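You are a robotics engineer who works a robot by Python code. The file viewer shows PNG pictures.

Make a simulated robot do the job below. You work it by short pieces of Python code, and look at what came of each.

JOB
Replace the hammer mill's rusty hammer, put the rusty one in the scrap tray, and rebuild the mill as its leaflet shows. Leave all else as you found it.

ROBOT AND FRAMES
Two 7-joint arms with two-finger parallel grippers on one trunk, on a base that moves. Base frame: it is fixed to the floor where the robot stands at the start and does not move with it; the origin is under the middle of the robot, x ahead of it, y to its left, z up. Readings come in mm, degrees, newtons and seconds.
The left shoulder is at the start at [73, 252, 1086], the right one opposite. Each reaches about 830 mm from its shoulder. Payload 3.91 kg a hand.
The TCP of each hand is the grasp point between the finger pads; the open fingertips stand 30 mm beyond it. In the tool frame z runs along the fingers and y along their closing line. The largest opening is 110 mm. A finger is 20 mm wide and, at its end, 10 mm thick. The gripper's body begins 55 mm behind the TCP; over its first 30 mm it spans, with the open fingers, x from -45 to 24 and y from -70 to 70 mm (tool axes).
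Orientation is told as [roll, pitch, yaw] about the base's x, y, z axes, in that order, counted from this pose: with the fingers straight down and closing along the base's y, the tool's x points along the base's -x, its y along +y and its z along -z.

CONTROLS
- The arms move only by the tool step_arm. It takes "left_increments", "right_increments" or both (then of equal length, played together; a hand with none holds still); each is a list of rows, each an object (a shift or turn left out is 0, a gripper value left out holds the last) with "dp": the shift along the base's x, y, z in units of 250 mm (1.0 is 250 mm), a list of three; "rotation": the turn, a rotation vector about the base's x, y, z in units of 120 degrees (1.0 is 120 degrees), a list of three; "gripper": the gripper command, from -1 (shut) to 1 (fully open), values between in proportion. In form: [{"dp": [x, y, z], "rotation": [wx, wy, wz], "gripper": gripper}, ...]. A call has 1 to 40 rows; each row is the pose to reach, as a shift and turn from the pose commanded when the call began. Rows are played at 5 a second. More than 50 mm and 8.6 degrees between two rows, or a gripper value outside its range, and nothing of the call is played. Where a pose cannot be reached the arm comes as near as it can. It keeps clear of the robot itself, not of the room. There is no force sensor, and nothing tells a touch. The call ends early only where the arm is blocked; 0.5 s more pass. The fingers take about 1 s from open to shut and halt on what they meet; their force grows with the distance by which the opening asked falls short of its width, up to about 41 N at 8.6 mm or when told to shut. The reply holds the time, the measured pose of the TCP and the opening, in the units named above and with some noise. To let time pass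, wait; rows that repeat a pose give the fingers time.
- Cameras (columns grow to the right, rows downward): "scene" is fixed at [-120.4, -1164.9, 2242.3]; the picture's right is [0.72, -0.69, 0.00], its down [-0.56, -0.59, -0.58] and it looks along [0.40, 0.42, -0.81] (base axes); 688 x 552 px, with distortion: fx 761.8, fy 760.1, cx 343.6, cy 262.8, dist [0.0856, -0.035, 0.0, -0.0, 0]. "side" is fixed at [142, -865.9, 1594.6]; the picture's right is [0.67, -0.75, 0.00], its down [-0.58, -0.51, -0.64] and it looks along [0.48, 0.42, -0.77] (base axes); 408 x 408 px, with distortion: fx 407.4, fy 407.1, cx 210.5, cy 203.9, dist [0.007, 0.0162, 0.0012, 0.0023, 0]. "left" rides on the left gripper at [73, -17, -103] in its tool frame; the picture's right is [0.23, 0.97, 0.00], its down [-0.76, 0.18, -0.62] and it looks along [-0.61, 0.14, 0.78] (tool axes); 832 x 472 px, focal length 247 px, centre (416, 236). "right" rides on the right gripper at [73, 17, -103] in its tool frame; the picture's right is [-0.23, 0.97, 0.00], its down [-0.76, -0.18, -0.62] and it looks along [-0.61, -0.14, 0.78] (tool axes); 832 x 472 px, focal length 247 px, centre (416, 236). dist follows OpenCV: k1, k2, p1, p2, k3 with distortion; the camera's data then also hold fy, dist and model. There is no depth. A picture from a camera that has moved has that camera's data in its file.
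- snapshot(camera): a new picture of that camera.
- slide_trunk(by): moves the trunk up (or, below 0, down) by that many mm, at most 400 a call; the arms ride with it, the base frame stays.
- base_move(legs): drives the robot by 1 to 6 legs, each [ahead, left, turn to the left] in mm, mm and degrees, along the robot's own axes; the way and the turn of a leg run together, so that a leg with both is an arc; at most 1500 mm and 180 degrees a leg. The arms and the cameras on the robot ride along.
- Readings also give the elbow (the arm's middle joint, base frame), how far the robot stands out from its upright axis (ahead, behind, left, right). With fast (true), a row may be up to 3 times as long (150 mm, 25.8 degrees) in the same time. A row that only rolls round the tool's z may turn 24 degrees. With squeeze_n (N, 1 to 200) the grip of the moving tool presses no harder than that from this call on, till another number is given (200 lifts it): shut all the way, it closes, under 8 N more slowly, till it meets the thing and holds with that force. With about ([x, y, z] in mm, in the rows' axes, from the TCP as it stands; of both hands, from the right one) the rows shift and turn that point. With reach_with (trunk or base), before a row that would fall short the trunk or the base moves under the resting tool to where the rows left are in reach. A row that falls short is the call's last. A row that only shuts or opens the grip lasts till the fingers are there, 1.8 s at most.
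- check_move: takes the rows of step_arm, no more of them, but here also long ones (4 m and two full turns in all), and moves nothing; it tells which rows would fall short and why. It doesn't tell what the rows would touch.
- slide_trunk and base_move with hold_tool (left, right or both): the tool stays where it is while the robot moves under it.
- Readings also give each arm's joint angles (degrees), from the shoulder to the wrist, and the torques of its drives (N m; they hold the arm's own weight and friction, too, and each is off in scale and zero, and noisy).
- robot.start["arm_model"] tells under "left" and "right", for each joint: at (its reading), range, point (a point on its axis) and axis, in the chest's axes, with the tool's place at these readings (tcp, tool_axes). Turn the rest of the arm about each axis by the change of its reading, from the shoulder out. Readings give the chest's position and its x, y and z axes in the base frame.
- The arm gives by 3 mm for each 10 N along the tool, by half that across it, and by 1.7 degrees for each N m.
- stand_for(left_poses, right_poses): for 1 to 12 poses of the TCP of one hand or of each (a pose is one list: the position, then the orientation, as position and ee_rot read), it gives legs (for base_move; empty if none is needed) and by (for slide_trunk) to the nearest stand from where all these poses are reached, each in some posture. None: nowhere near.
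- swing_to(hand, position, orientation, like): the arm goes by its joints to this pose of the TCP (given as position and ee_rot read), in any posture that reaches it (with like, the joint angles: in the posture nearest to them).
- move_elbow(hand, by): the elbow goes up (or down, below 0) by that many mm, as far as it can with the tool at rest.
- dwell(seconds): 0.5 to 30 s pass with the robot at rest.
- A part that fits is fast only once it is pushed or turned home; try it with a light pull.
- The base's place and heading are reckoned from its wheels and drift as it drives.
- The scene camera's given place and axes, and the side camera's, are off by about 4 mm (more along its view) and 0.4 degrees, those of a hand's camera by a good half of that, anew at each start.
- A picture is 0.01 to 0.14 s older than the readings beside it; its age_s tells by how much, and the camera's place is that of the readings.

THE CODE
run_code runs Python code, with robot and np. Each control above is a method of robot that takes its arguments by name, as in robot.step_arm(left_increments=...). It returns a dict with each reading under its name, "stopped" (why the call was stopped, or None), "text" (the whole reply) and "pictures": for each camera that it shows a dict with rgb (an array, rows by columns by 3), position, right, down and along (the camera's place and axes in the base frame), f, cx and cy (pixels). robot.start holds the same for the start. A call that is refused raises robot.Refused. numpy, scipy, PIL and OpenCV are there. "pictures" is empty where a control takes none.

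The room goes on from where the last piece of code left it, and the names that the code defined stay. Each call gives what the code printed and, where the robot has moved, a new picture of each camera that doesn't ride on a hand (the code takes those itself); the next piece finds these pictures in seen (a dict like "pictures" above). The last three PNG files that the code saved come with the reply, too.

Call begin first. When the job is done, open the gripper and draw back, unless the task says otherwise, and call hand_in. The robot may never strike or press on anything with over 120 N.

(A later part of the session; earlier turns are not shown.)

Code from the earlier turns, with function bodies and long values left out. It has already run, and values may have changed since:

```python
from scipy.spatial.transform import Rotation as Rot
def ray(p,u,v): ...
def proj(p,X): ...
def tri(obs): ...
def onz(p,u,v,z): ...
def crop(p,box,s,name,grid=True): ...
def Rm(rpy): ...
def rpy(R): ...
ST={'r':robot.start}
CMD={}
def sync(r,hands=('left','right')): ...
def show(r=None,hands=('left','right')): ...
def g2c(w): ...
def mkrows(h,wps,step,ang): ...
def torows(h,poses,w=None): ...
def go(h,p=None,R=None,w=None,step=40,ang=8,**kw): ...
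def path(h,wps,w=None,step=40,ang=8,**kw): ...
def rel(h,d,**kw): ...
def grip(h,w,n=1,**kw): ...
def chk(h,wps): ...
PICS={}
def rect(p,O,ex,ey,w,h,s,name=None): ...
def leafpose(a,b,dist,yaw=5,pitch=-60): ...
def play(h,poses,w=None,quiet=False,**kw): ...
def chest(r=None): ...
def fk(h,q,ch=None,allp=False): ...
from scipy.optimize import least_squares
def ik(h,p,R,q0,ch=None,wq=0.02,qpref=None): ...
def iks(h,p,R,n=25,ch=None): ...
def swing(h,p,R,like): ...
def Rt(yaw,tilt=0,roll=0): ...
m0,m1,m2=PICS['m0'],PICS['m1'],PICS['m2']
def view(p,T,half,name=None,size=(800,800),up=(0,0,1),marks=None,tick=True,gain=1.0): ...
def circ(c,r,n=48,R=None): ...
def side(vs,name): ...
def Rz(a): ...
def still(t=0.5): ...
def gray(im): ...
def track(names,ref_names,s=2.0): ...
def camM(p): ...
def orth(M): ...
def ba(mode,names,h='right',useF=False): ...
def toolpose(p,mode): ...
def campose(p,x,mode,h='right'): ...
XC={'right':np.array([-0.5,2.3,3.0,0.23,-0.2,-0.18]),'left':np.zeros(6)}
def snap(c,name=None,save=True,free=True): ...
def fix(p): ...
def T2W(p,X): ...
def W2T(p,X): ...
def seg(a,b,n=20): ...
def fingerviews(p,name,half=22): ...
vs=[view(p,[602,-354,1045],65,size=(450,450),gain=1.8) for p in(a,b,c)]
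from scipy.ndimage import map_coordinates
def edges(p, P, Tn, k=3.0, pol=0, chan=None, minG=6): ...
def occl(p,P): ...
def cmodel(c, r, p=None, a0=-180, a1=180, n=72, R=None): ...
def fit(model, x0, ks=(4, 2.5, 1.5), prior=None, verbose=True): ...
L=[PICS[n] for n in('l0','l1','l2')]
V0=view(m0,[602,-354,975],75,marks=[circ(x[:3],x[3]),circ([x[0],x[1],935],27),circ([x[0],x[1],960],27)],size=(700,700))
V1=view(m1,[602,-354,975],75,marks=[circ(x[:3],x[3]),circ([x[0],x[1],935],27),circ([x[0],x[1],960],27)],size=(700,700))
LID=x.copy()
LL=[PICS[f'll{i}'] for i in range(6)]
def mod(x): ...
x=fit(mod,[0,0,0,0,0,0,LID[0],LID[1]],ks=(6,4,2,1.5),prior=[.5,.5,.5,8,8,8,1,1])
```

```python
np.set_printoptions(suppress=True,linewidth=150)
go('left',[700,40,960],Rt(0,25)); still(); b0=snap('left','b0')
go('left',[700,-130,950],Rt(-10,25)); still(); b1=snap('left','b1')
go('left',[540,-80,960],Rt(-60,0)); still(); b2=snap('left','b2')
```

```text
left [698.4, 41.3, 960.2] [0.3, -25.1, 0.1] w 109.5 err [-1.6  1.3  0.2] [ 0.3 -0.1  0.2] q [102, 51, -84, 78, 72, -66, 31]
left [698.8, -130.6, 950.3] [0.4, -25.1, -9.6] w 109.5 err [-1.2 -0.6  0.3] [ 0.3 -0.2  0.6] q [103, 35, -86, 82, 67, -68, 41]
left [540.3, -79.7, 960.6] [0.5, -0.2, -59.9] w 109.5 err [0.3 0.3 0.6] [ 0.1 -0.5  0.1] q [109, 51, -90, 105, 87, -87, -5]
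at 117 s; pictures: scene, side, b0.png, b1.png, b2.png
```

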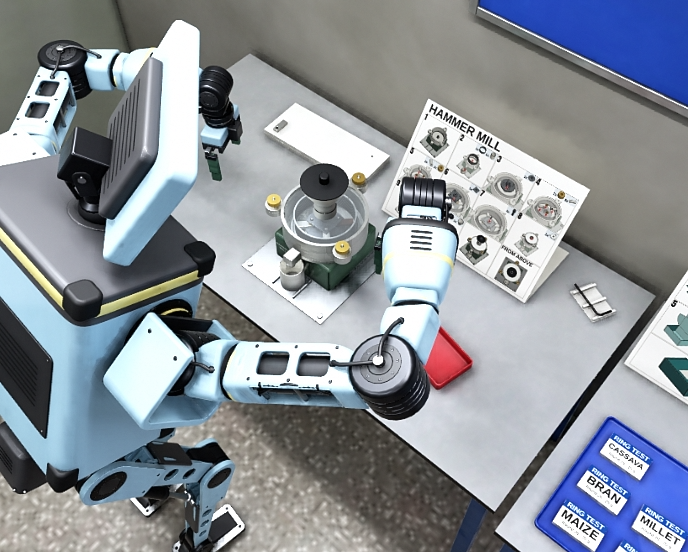

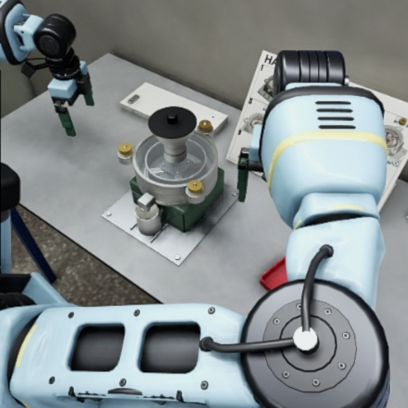

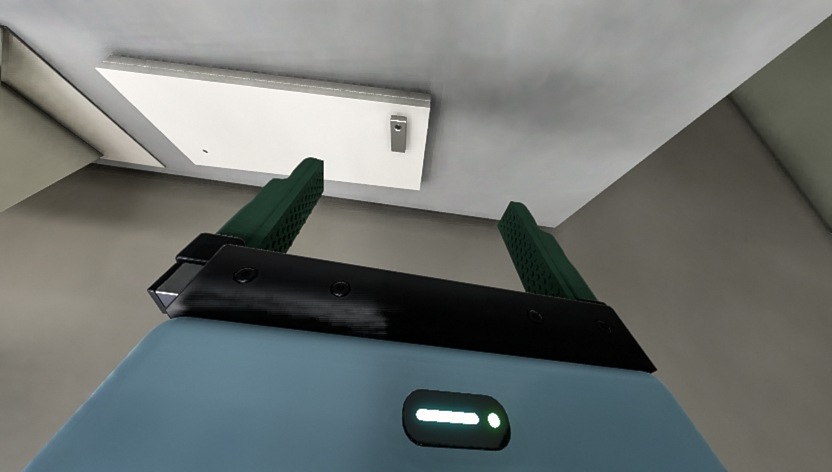

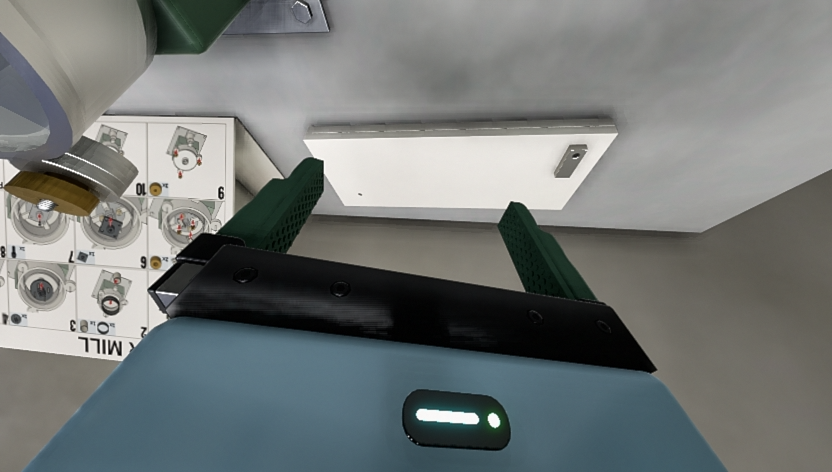

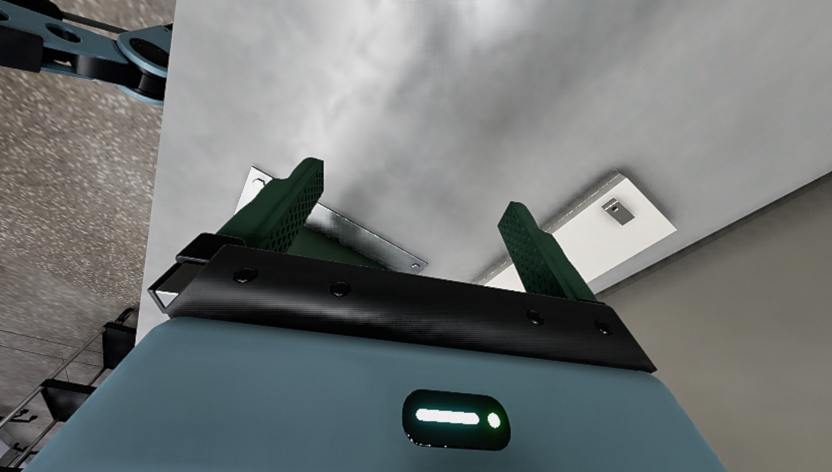

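```python
print('board c',tri([(b0,430,107),(b1,618.5,133),(b2,627,178)]))
print('board c2',tri([(b0,421,190),(b1,562,210),(b2,677,230)]))
print('board c3',tri([(b0,95,67.5),(b1,303,140)]))
print('board foot',tri([(b0,431,94),(b1,614,120),(b2,619,171)]))
print('hole',tri([(b0,205,151),(b1,360,194.5)]))
print('ham hole',tri([(b0,398,127.5),(b1,575.5,157),(b2,615.5,208.5)]))
print('table corner',tri([(b0,553,227),(b1,700,233)]))
print('plate corner',tri([(b2,252.5,166.5),(fix(m2),541,62),(fix(m0),523,150)]),tri([(b2,252.5,166.5),(m2,541,62)]))
print('plate corner b',tri([(b2,428,264.5),(b1,329,32),(fix(m1),490,108)]))
side([view(b0,[790,40,808],35,size=(600,600)),view(b1,[790,40,808],35,size=(600,600))],'a.png')
view(b1,[870,-190,802],25,'b.png',size=(500,500));
```

```text
board c (array([745.8,  48.2, 803.7]), [[-0.8, 1.3], [0.6, -0.4], [-0.3, -0.7]])
board c2 (array([875.5,  68.4, 802.8]), [[-1.2, 0.7], [0.0, -0.6], [1.1, -1.0]])
board c3 (array([ 793.5, -268.6,  802.2]), [[0.1, 0.8], [0.0, -0.6]])
board foot (array([744.6,  48.2, 787.3]), [[-0.4, 2.4], [1.3, -0.4], [-1.9, -0.6]])
hole (array([ 887. , -219.5,  802.4]), [[-0.1, 0.5], [0.1, -0.4]])
ham hole (array([771.5,  22.1, 811.2]), [[-0.2, 1.3], [0.5, -1.0], [-0.3, -0.1]])
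table corner (array([928. , 327.1, 783. ]), [[-0.2, 0.6], [0.3, -0.7]])
plate corner (array([ 429.5, -245.9,  777.9]), [[1.2, -0.3], [-1.5, 0.2], [1.3, 0.5]]) (array([ 428.9, -245.1,  780.6]), [[-0.2, -0.1], [-0.1, 0.2]])
plate corner b (array([ 696.9, -217.3,  782.8]), [[0.5, 0.1], [0.3, 0.7], [-0.9, -0.2]])
at 117 s; pictures: a.png, b.png
```

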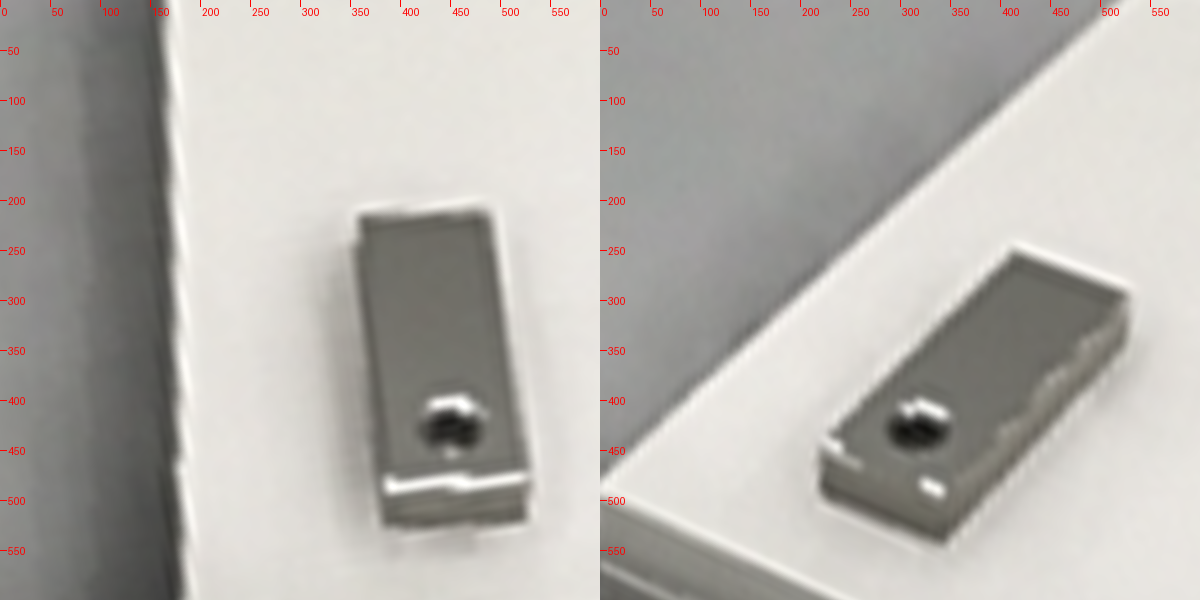

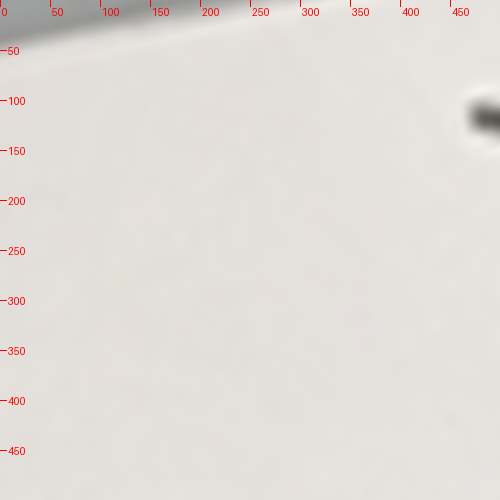

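```python
go('left',[480,60,1000],Rt(-120,15)); still(); k0=snap('left','k0')
go('left',[400,110,950],Rt(-110,15)); still(); k1=snap('left','k1')
```

```text
left [480.8, 61.8, 1001.8] [0.4, -15.1, -120.0] w 109.5 err [0.8 1.8 1.8] [-0.3 -0.3  0.1] q [107, 74, -84, 103, 104, -92, -90]
left [400.5, 110.8, 948.9] [0.1, -14.7, -110.1] w 109.5 err [ 0.5  0.8 -1.1] [ 0.2 -0.2 -0.1] q [100, 91, -86, 114, 102, -81, -89]
at 121 s; pictures: scene, side, k0.png, k1.png
```

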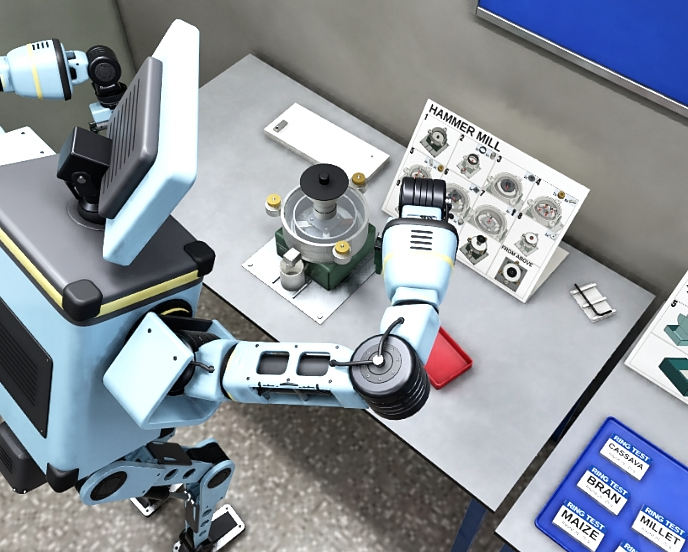

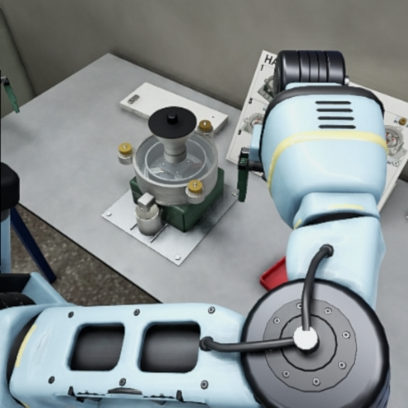

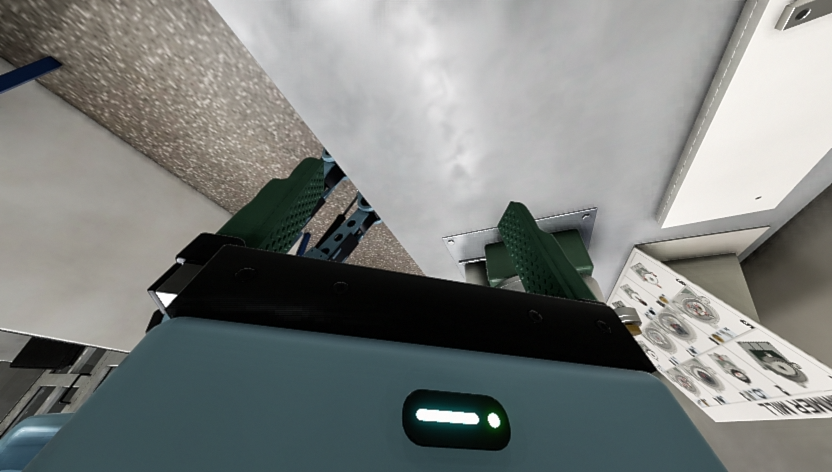

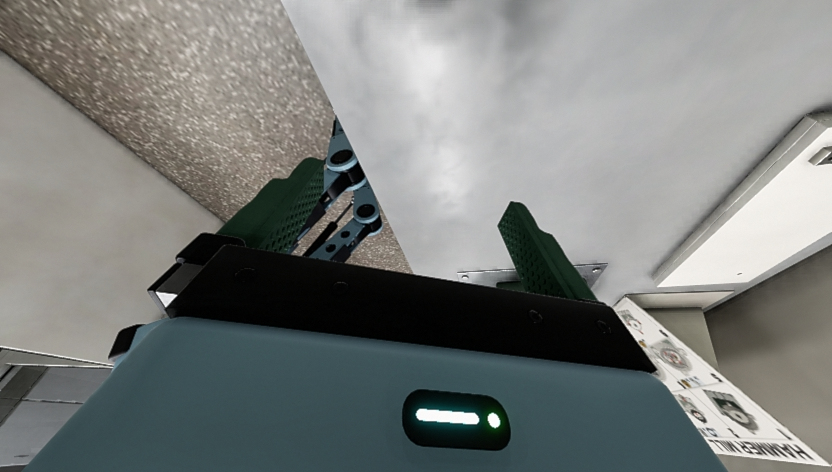

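```python
print('edge',onz(k1,282,0,780),onz(k1,411,272,780),onz(k0,424,274,780))
print('knee',tri([(k0,365,203),(k1,366,211)]))
go('left',[420,110,950],Rt(-120,45)); still(); k2=snap('left','k2',False)
view(k2,[150,-333,850],450,'a.png',size=(800,800),marks=[seg([250,-333,500],[250,-333,1200],15),seg([150,-333,500],[150,-333,1200],15),seg([50,-333,500],[50,-333,1200],15)],gain=1.5);
```

```text
edge [296.9 180.3 780. ] [ 334.4 -241.8  780. ] [ 350.7 -386.7  780. ]
knee (array([ 150.7, -349.1,  506.2]), [[0.9, -2.4], [-1.2, 2.3]])
left [422.0, 109.7, 949.7] [0.0, -45.1, -119.9] w 109.5 err [ 2.  -0.3 -0.3] [-0.1  0.   0.1] q [100, 80, -92, 88, 130, -95, -115]
at 123 s; pictures: scene, side, a.png
```

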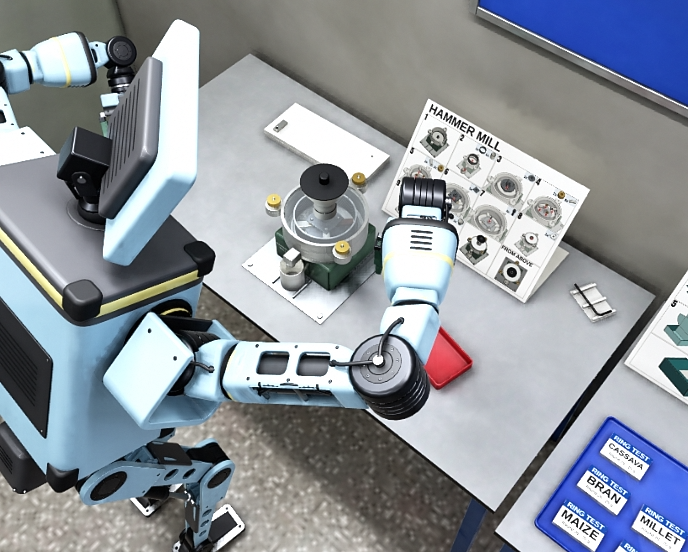

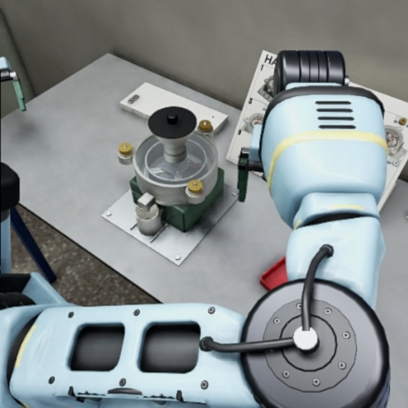

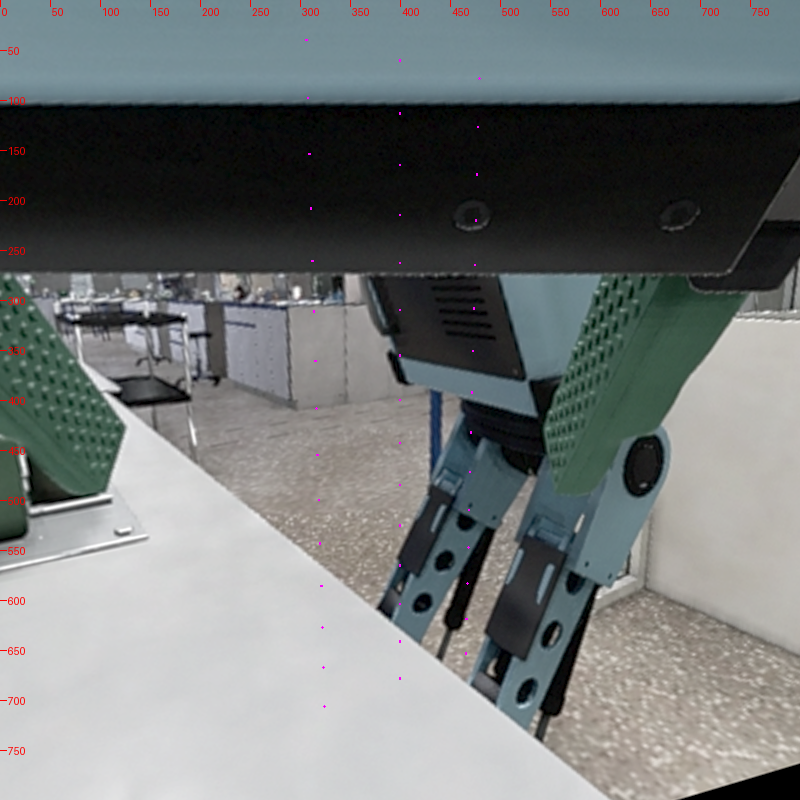

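```python
go('left',[480,40,1100],Rt(-40,0))
go('right',[500,-680,1130],Rt(40,0))
r=robot.base_move(legs=[[110,0,0]]); sync(r); print(r['stopped'],r['robot x, y, heading'],r['chest position']); show()
go('right',[601,-353,1125],Rt(60,0)); still()
a=snap('right','l3',False)
go('right',None,Rt(150,0),ang=20); still()
b=snap('right','l4',False)
for p in (a,b): fit(lambda y:[(p,*cmodel([y[0],y[1],LID[2]],y[2],p,-130,130),dict(pol=1))],[LID[0],LID[1],LID[3]],ks=(10,6,3,1.5))
```

```text
left [481.0, 40.6, 1102.4] [0.5, -0.1, -40.2] w 109.5 err [1.  0.6 2.4] [ 0.3 -0.4 -0.2] q [121, 70, -82, 111, 99, -104, 3]
right [501.5, -677.8, 1128.2] [0.1, 0.0, 40.1] w 110.0 err [ 1.5  2.2 -1.8] [0.1 0.1 0.1] q [149, 61, -113, 106, 109, -94, 3]
None [157.6, -335.9, -0.1] [192.2, -335.3, 1190.1]
left [589.0, 40.6, 1100.9] [0.5, -0.1, -39.7] w 109.5 q [121.1, 69.8, -81.7, 111.2, 98.8, -104.5, 3.1]
right [609.1, -677.5, 1128.3] [0.1, 0.0, 40.0] w 110.0 q [148.8, 60.8, -113.1, 106.5, 109.3, -94.5, 2.6]
right [600.3, -351.7, 1125.1] [-0.2, -0.2, 59.9] w 110.0 err [-0.7  1.3  0.1] [ 0.1 -0.3 -0.1] q [142, 15, -103, 96, 118, -83, 16]
right [603.0, -353.4, 1124.1] [-0.2, -0.2, 150.0] w 110.0 err [ 2.  -0.4 -0.9] [ 0.3  0.1 -0. ] q [132, 16, -92, 96, 110, -92, -70]
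[ 600.64 -353.17   52.06] [(72, 0.09)]
[ 600.33 -352.29   52.04] [(72, 0.16)]
at 134 s; pictures: scene, side
```

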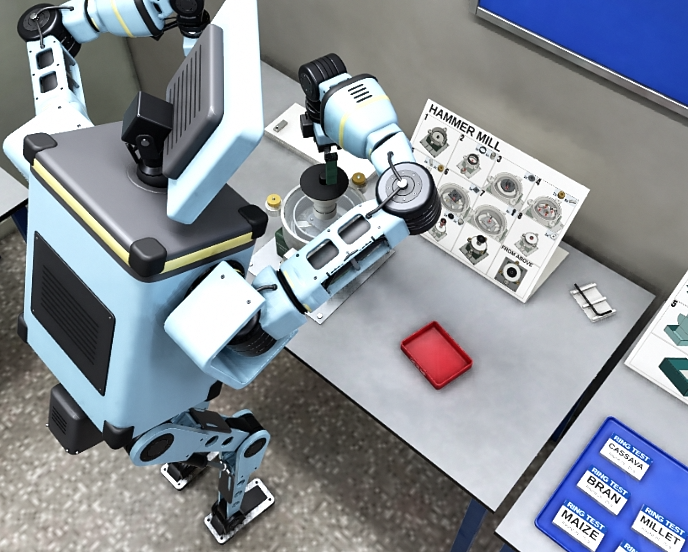

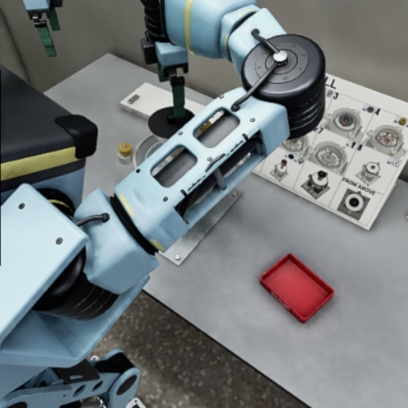

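```python
go('left',[590,-130,1050],Rt(-90,50))
go('right',None,Rt(90,0),ang=20,w=45)
go('right',[600.5,-354,1085],step=20)
go('right',[600.5,-354,1067],step=8); still()
a=snap('right','g0'); b=snap('left','g0l')
```

```text
left [593.0, -130.0, 1049.5] [0.1, -50.0, -90.3] w 109.5 err [ 3.   0.  -0.5] [-0.  -0.1 -0.2] q [96, 68, -74, 115, 124, -60, -54]
right [602.5, -353.1, 1124.5] [-0.3, -0.1, 89.9] w 45.2 err [ 1.5 -0.1 -0.5] [ 0.1 -0.3 -0.1] q [139, 16, -99, 96, 115, -86, -13]
right [601.8, -354.3, 1085.5] [-0.3, -0.1, 90.0] w 45.2 err [ 1.3 -0.3  0.5] [ 0.1 -0.3 -0. ] q [136, 16, -101, 99, 111, -83, -11]
right [602.0, -354.3, 1067.5] [-0.2, -0.1, 90.3] w 45.2 err [ 1.5 -0.3  0.5] [ 0.1 -0.2  0.3] q [134, 16, -103, 100, 110, -80, -11]
at 139 s; pictures: scene, side, g0.png, g0l.png
```

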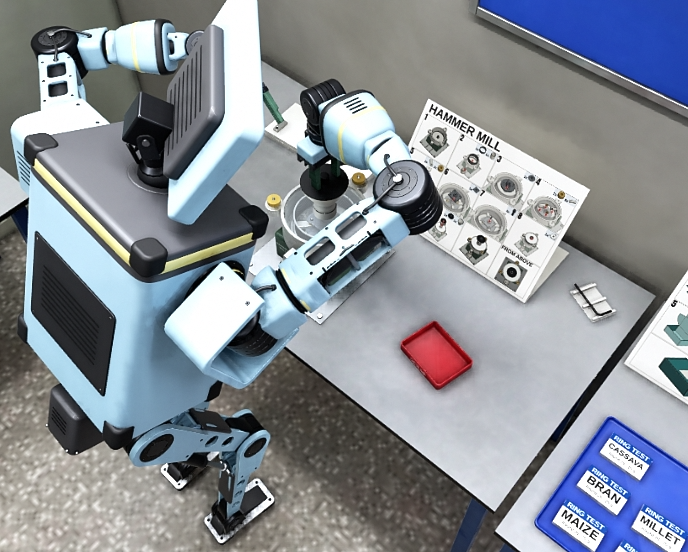

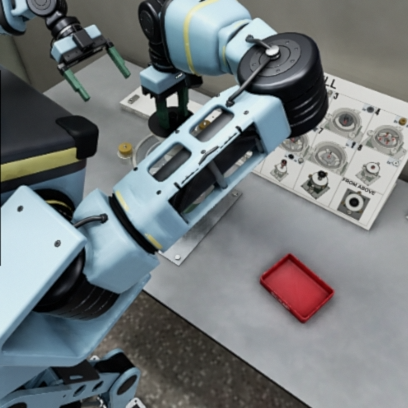

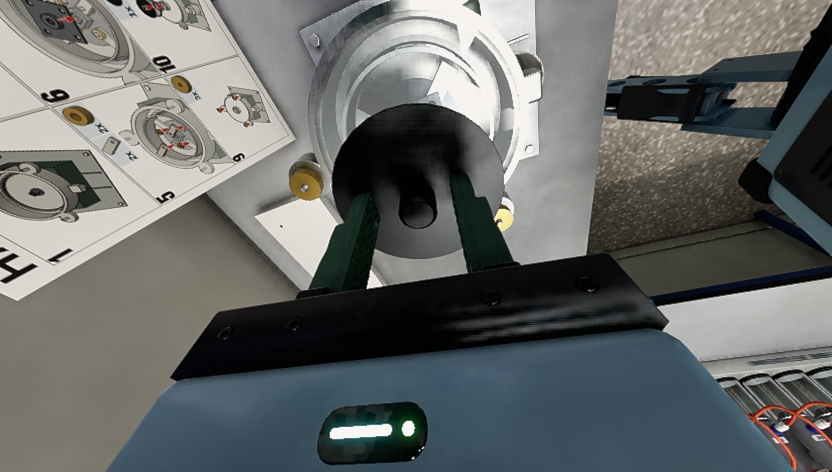

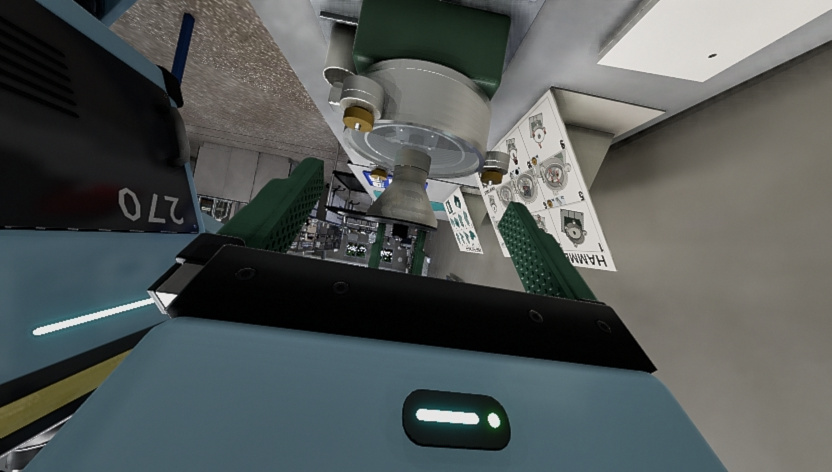

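```python
grip('right',0,squeeze_n=25)
rel('right',[0,0,8],step=2)
a=snap('left','g1l',False)
rel('right',[0,0,25],step=6); still()
b=snap('left','g2l',False); snap('right','g2')
side([view(p,[601,-353,1030],80,size=(600,600),gain=1.5) for p in(a,b)],'a.png')
```

```text
right [601.5, -355.0, 1067.5] [-0.1, -0.1, 90.2] w 20.7 err [ 1.  -1.   0.5] [ 0.1 -0.1  0.2] q [134, 16, -103, 100, 110, -80, -11]
right [602.5, -354.9, 1073.9] [-0.1, -0.1, 90.2] w 20.7 err [ 2.  -0.9 -1.1] [ 0.1 -0.1  0.2] q [135, 16, -102, 99, 111, -81, -11]
right [602.4, -355.4, 1099.2] [-0.1, -0.1, 90.2] w 20.7 err [ 1.9 -1.4 -0.8] [ 0.1 -0.1  0.2] q [136, 16, -100, 98, 113, -84, -12]
at 144 s; pictures: scene, side, g2.png, a.png
```

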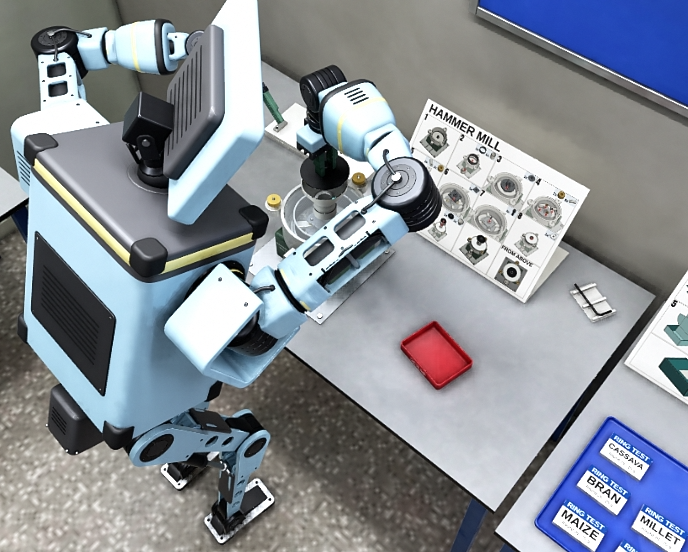

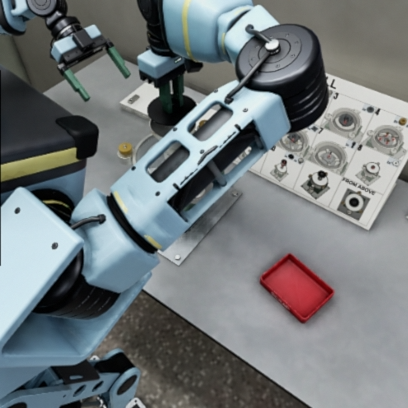

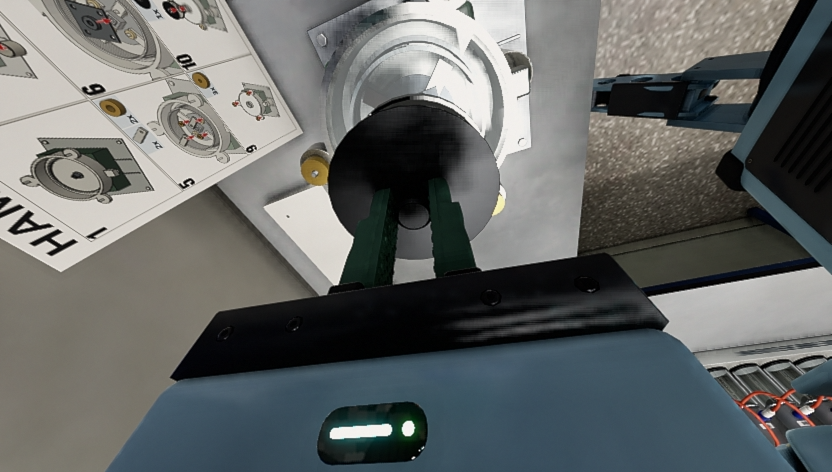

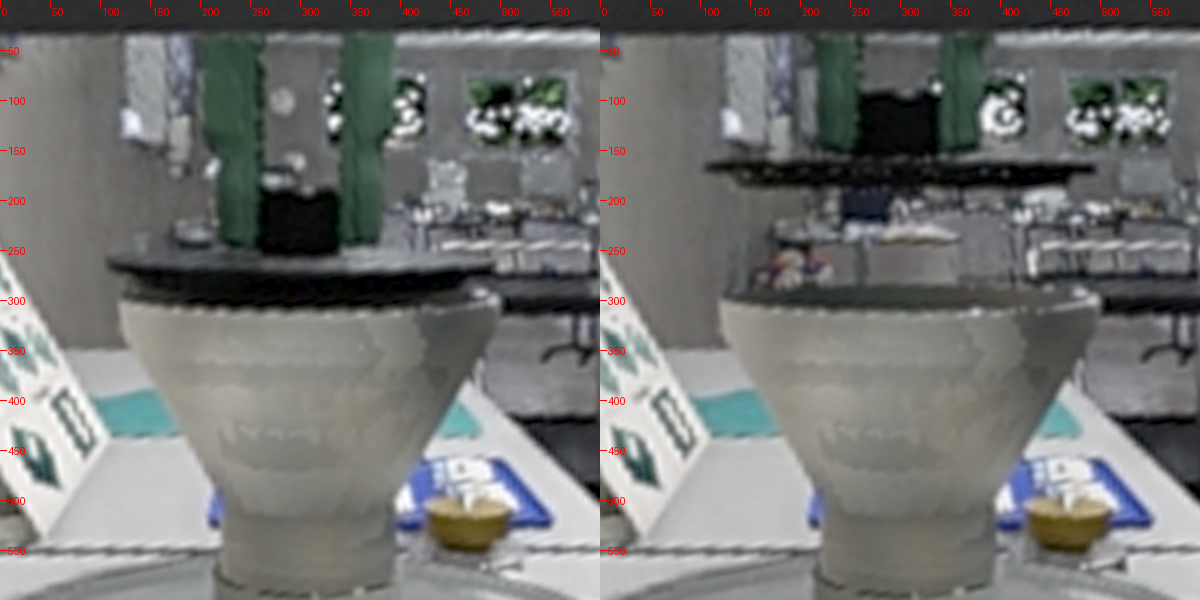

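```python
path('right',[([600,-354,1120],None),([560,-600,1120],Rt(45,0)),([490,-890,1000],Rt(0,0)),([490,-890,860],None)],step=30,ang=6)
still(); snap('right','g3')
def tq(h,n=3):
    return np.mean([still(0.5)[h+'_joint torques'] for i in range(n)],0)
go('right',[490,-890,826],step=8)
for z in(823,821,819.5,818,816.5):
    go('right',[490,-890,z],quiet=True); t=tq('right',2); print(z,ST['r']['right_position'],t.round(2))
```

```text
right [491.0, -891.6, 860.1] [-0.1, -0.2, 0.2] w 20.7 err [ 1.  -1.6  0.1] [-0.1 -0.2  0.2] q [125, 96, -126, 106, 82, -69, 12]
right [491.7, -891.2, 825.9] [-0.1, -0.1, 0.2] w 20.7 err [ 1.7 -1.2 -0.1] [-0.1 -0.1  0.2] q [121, 92, -129, 103, 82, -62, 13]
823 [491.2, -890.6, 823.4] [ 6.6  -3.47  6.74  1.39  0.11 -0.08 -0.05]
821 [491.3, -890.6, 822.5] [ 6.62 -3.78  6.78  1.39  0.12 -0.04 -0.06]
819.5 [491.4, -891.4, 819.9] [ 6.71 -3.72  6.65  1.26  0.08 -0.06 -0.02]
818 [491.4, -890.7, 819.3] [ 5.8  -3.68  6.    1.4   0.14  0.01 -0.02]
816.5 [491.5, -890.7, 819.3] [ 5.4  -3.64  5.4   1.54  0.18  0.11 -0.04]
at 159 s; pictures: scene, side, g3.png
```

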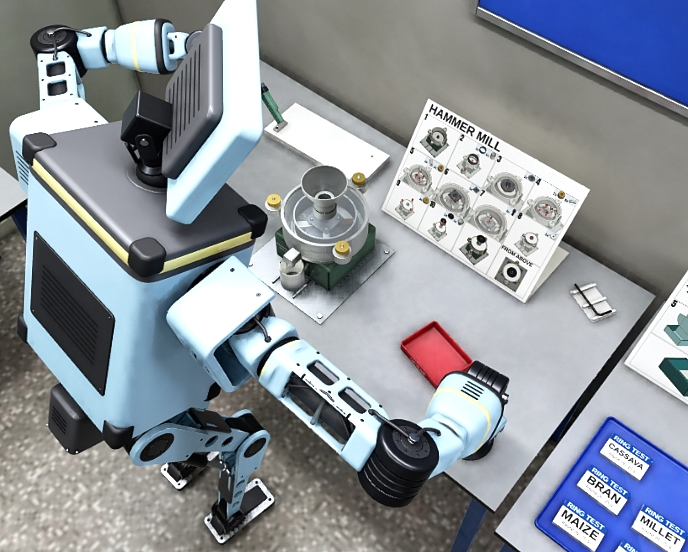

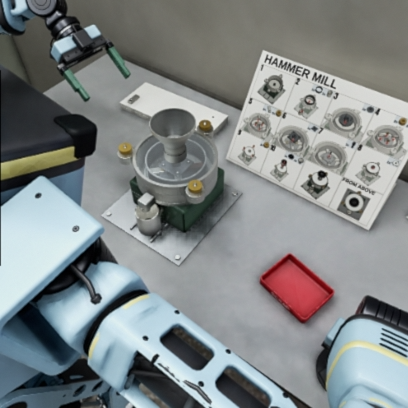

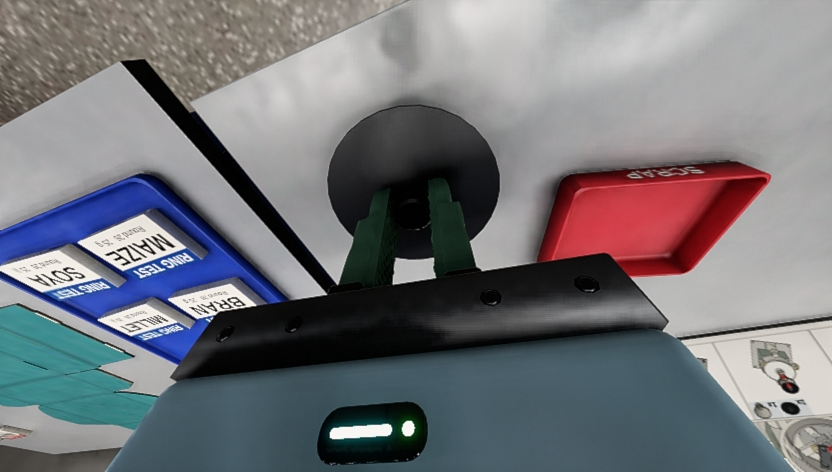

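```python
def jac(h,q):
    p,R,pts=fk(h,q,None,True); J=np.zeros((6,7))
    for i in range(7):
        q2=np.array(q,float); q2[i]+=0.01; p2,R2=fk(h,q2)
        J[:3,i]=(p2-p)/np.radians(0.01)/1000; J[3:,i]=Rot.from_matrix(R2@R.T).as_rotvec()/np.radians(0.01)
    return J
def force(h,dt,off=0):
    # external force on the tool (N, base axes) from a change of drive torques
    q=ST['r'][h+'_joint angles']; J=jac(h,q); z=CMD[h][1][:,2]*off/1000
    Jp=J[:3]+np.cross(J[3:].T,z).T
    Wt=1/np.array([.15,.15,.1,.1,.04,.04,.04])
    return -np.linalg.lstsq(Jp.T*Wt[:,None],np.array(dt)*Wt,rcond=None)[0]
print(force('right',np.array([5.4,-3.64,5.4,1.54,.18,.11,-.04])-np.array([6.62,-3.75,6.75,1.35,.11,-.05,-.05]),35))
go('right',[490,-890,819]); grip('right',50)
go('right',[490,-890,900],step=15); snap('right','lidpark',False)
path('right',[([520,-800,1080],Rt(20,0)),([601,-354,1110],Rt(90,0))],w=110); still()
a=snap('right','h0')
go('right',None,Rt(180,0),ang=20); still(); b=snap('right','h1',False)
HOP=fit(lambda x:[(p,*cmodel(x[:3],x[3],p,-120,120),dict()) for p in (a,b)],[601,-353,1031,50],ks=(4,2,1.5))
side([view(p,[601,-353,1025],65,size=(600,600),marks=[circ(HOP[:3],HOP[3])]) for p in(a,b)],'a.png')
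```

```text
[-0.55218267 -0.56052065  5.33025281]
right [491.5, -890.7, 819.3] [-0.1, -0.2, 0.2] w 20.7 err [ 1.5 -0.7  0.3] [-0.1 -0.2  0.2] q [120, 92, -129, 102, 82, -60, 13]
right [491.4, -890.7, 819.3] [-0.1, -0.2, 0.2] w 49.7 err [ 1.4 -0.7  0.3] [-0.1 -0.2  0.2] q [120, 92, -129, 102, 82, -60, 13]
right [492.4, -891.2, 900.7] [-0.1, -0.3, 0.2] w 49.7 err [ 2.4 -1.2  0.7] [-0.1 -0.3  0.2] q [124, 98, -117, 108, 84, -76, 11]
right [602.4, -353.9, 1108.4] [0.1, 0.3, 90.3] w 109.9 err [ 1.4  0.1 -1.6] [-0.3  0.1  0.3] q [128, 16, -90, 97, 106, -93, -9]
right [602.6, -355.6, 1108.4] [0.0, 0.1, -180.0] w 109.9 err [ 1.6 -1.6 -1.6] [ 0.  -0.1  0. ] q [124, 16, -84, 97, 102, -98, -98]
[ 600.19 -353.27 1030.49   47.63] [(72, 0.08), (72, 0.12)]
at 168 s; pictures: scene, side, h0.png, a.png
```

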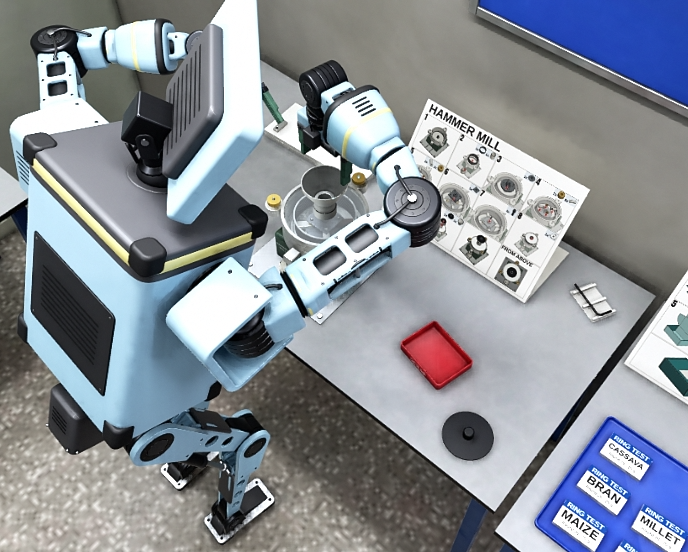

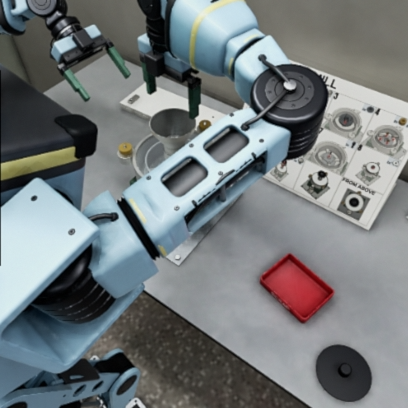

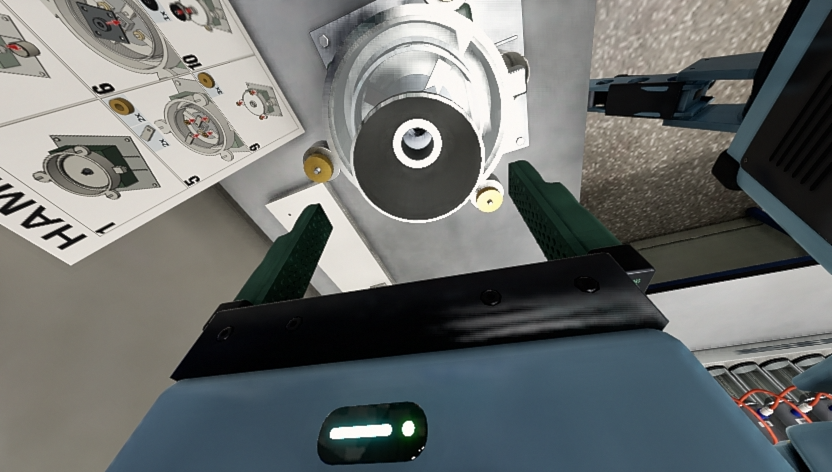

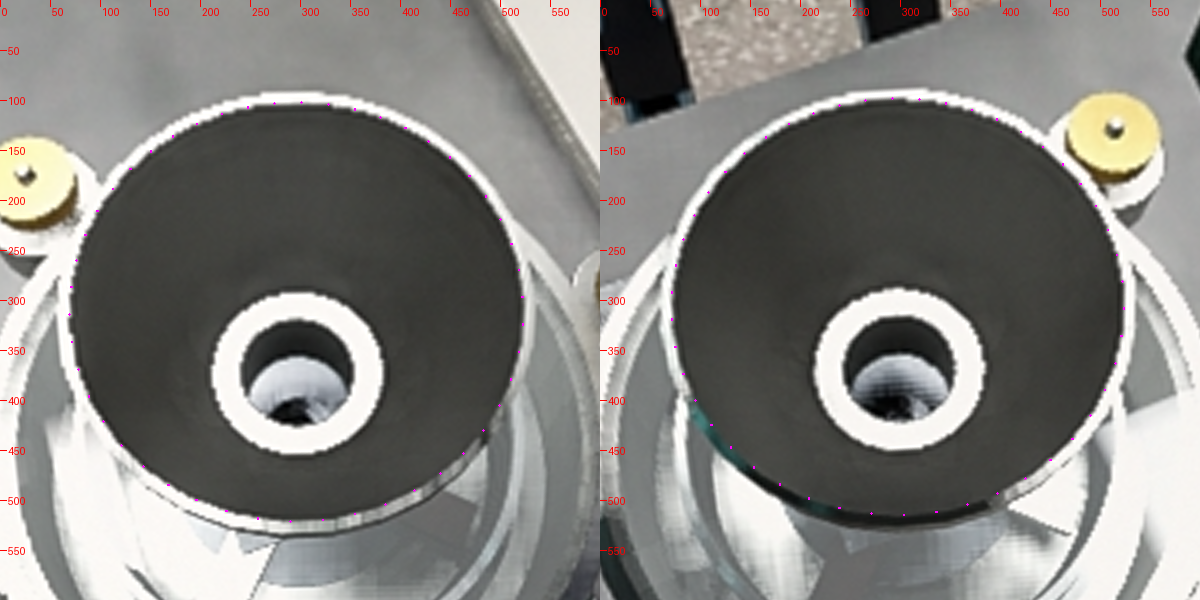

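```python
go('left',[590,-165,1010],Rt(-90,50))
go('right',None,Rt(90,0),ang=20)
go('right',[599.5,-353,1070],step=15); still()
p=snap('right',save=False); print(p['t'].round(1)); y=fit(lambda y:[(p,*cmodel([y[0],y[1],HOP[2]],y[2],p,-120,120),dict())],[HOP[0],HOP[1],HOP[3]]); print('in tool',W2T(p,[y[0],y[1],HOP[2]]).round(1))
go('right',[599.5,-353,1042],step=6)
grip('right',0,squeeze_n=25)
t0=tq('right')
for dz in(1.5,1.5,2,2,3):
    rel('right',[0,0,dz],quiet=True); t=tq('right',2); print(CMD['right'][0][2],ST['r']['right_position'],ST['r']['right_width'],force('right',t-t0).round(1))
a=snap('left',save=False); view(a,[601,-353,990],80,'a.png',size=(700,700),gain=1.5);
```

```text
left [591.7, -163.2, 1007.8] [0.0, -50.1, -90.1] w 109.5 err [ 1.7  1.8 -2.2] [-0.1  0.  -0.1] q [96, 64, -80, 116, 119, -52, -52]
right [601.9, -354.0, 1110.5] [-0.2, 0.1, 90.0] w 109.9 err [0.9 0.  0.5] [-0.1 -0.2  0. ] q [130, 16, -90, 97, 107, -92, -9]
right [601.9, -352.9, 1070.5] [-0.3, 0.1, 90.1] w 109.9 err [2.4 0.1 0.5] [-0.1 -0.3  0.1] q [126, 16, -93, 99, 103, -89, -8]
[ 601.3 -353.9 1070. ]
[ 599.58 -353.12   47.79] [(72, 0.08)]
in tool [[-0.8  1.8 39.5]]
right [601.3, -354.0, 1042.0] [-0.3, 0.1, 90.1] w 109.9 err [ 1.8 -1.   0. ] [-0.1 -0.3  0.1] q [123, 17, -95, 100, 100, -87, -8]
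right [600.6, -354.7, 1042.2] [0.0, 0.1, 90.2] w 101.3 err [ 1.1 -1.7  0.2] [-0.1 -0.   0.2] q [123, 17, -95, 100, 100, -87, -8]
1043.5 [600.6, -354.7, 1042.2] 101.2 [-0.2 -2.5 -3. ]
1045.0 [600.6, -354.6, 1042.2] 101.2 [-0.2 -2.2 -5.6]
1047.0 [602.0, -353.4, 1046.1] 101.2 [ 2.1 -2.5 -2. ]
1049.0 [601.3, -354.6, 1047.4] 101.2 [ 3.5 -1.  -1.1]
1052.0 [601.1, -354.4, 1052.4] 101.2 [ 5.1 -1.1 -0.8]
at 183 s; pictures: scene, side, a.png
```

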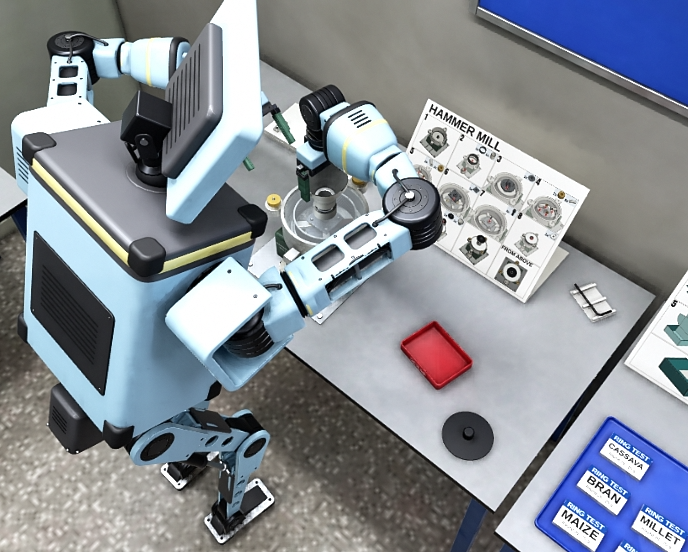

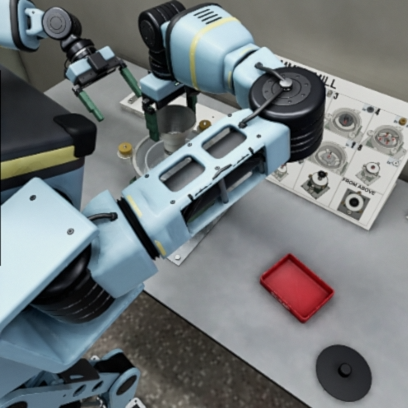

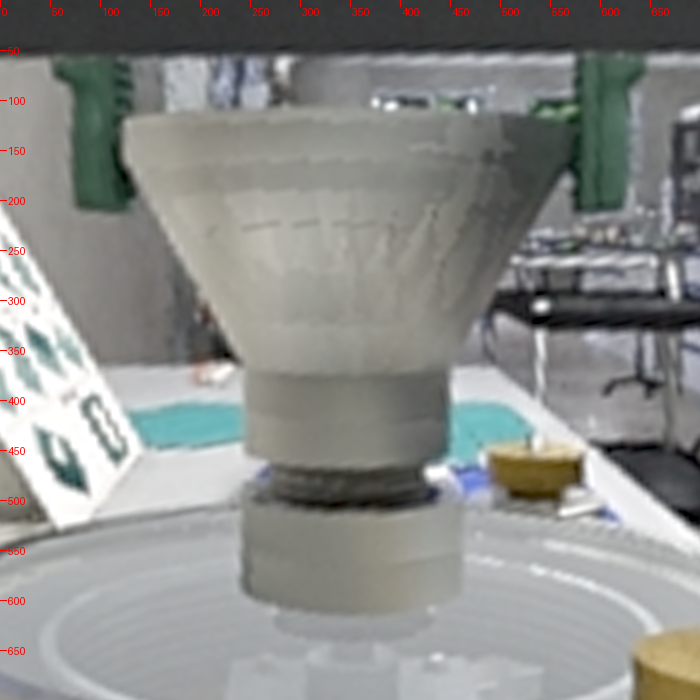

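```python
rel('right',[0,0,35],step=4); still()
a=snap('left',save=False); V=view(a,[601,-353,990],80,'a.png',size=(700,700),gain=1.5); snap('right','hop_held')
```

```text
right [600.3, -353.9, 1089.0] [0.0, 0.1, 90.2] w 101.2 err [ 0.8 -0.9  2. ] [-0.1 -0.   0.2] q [127, 16, -92, 98, 105, -90, -9]
at 185 s; pictures: scene, side, a.png, hop_held.png
```

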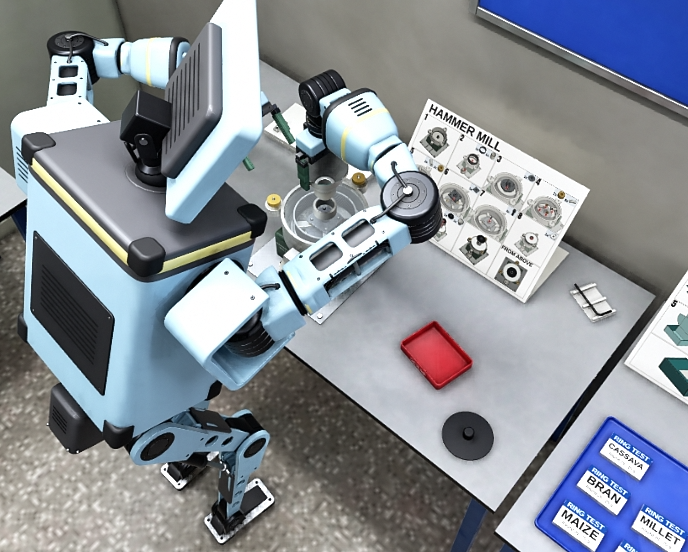

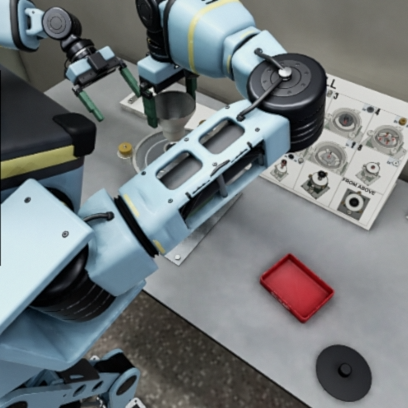

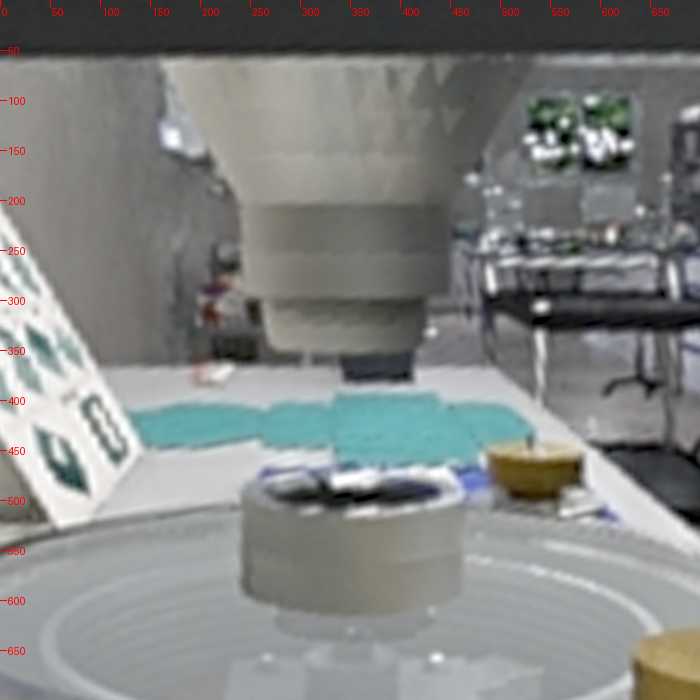

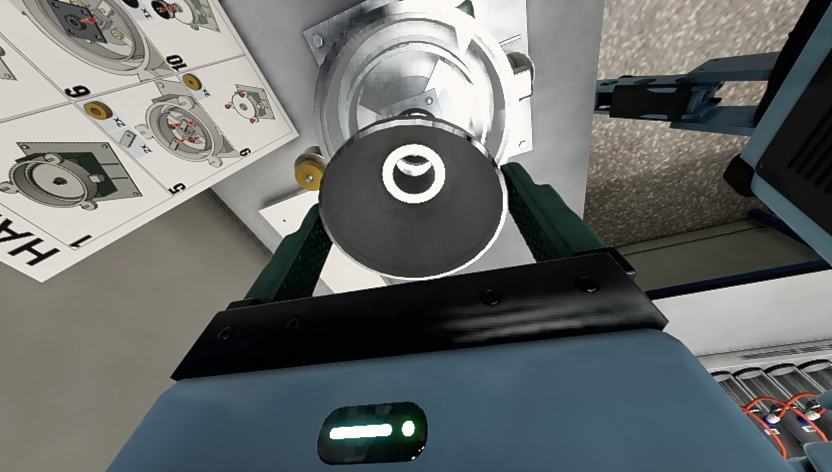

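```python
def lower(h,z0,z1,dz=1.0,thr=4.,off=30,verbose=True):
    # go to z0 from above, then step down to z1 until the estimated upward force passes thr
    x,y=CMD[h][0][:2]
    if CMD[h][0][2]>z0+3: go(h,[x,y,z0+3],step=8,quiet=True)
    go(h,[x,y,z0],step=1.5,quiet=True); t0=tq(h,3); z=z0; log=[]
    while z>z1+1e-6:
        z=max(z1,z-dz); r=go(h,[x,y,z],quiet=True); t=(np.array(r[h+'_joint torques'])+tq(h,1))/2
        F=force(h,t-t0,off); log.append((round(z,1),ST['r'][h+'_position'][2],F.round(1).tolist()))
        if F[2]>thr: break
    if verbose:
        for l in log: print(l)
    return z,F
go('left',[590,-100,1050],Rt(-90,40))
path('right',[([600,-380,1110],None),([600,-620,1100],Rt(45,0)),([650,-890,1000],Rt(0,0)),([650,-890,910],None)],step=25,ang=5)
lower('right',884,874,off=98)
snap('right','g3');
```

```text
left [593.7, -101.0, 1050.6] [0.0, -39.9, -90.0] w 109.5 err [ 3.7 -1.   0.6] [0.1 0.  0. ] q [102, 69, -76, 115, 118, -68, -49]
right [651.4, -892.4, 909.4] [-0.1, 0.0, 0.2] w 101.2 err [ 1.4 -2.4 -0.6] [-0.1 -0.   0.2] q [112, 70, -105, 76, 94, -75, 5]
(883.0, 881.4, [-0.2, -0.1, 0.7])
(882.0, 881.8, [-0.1, 0.0, 0.4])
(881.0, 881.3, [-0.2, -0.1, 0.6])
(880.0, 878.6, [-0.1, 0.0, 0.2])
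(879.0, 878.2, [-0.1, -0.0, 0.7])
(878.0, 878.3, [-0.1, 0.0, 0.2])
(877.0, 877.9, [-0.2, 0.0, 0.8])
(876.0, 876.1, [0.5, -0.2, 1.2])
(875.0, 876.1, [-0.1, -0.4, 3.7])
(874, 876.1, [-0.3, -0.7, 5.7])
at 206 s; pictures: scene, side, g3.png
```

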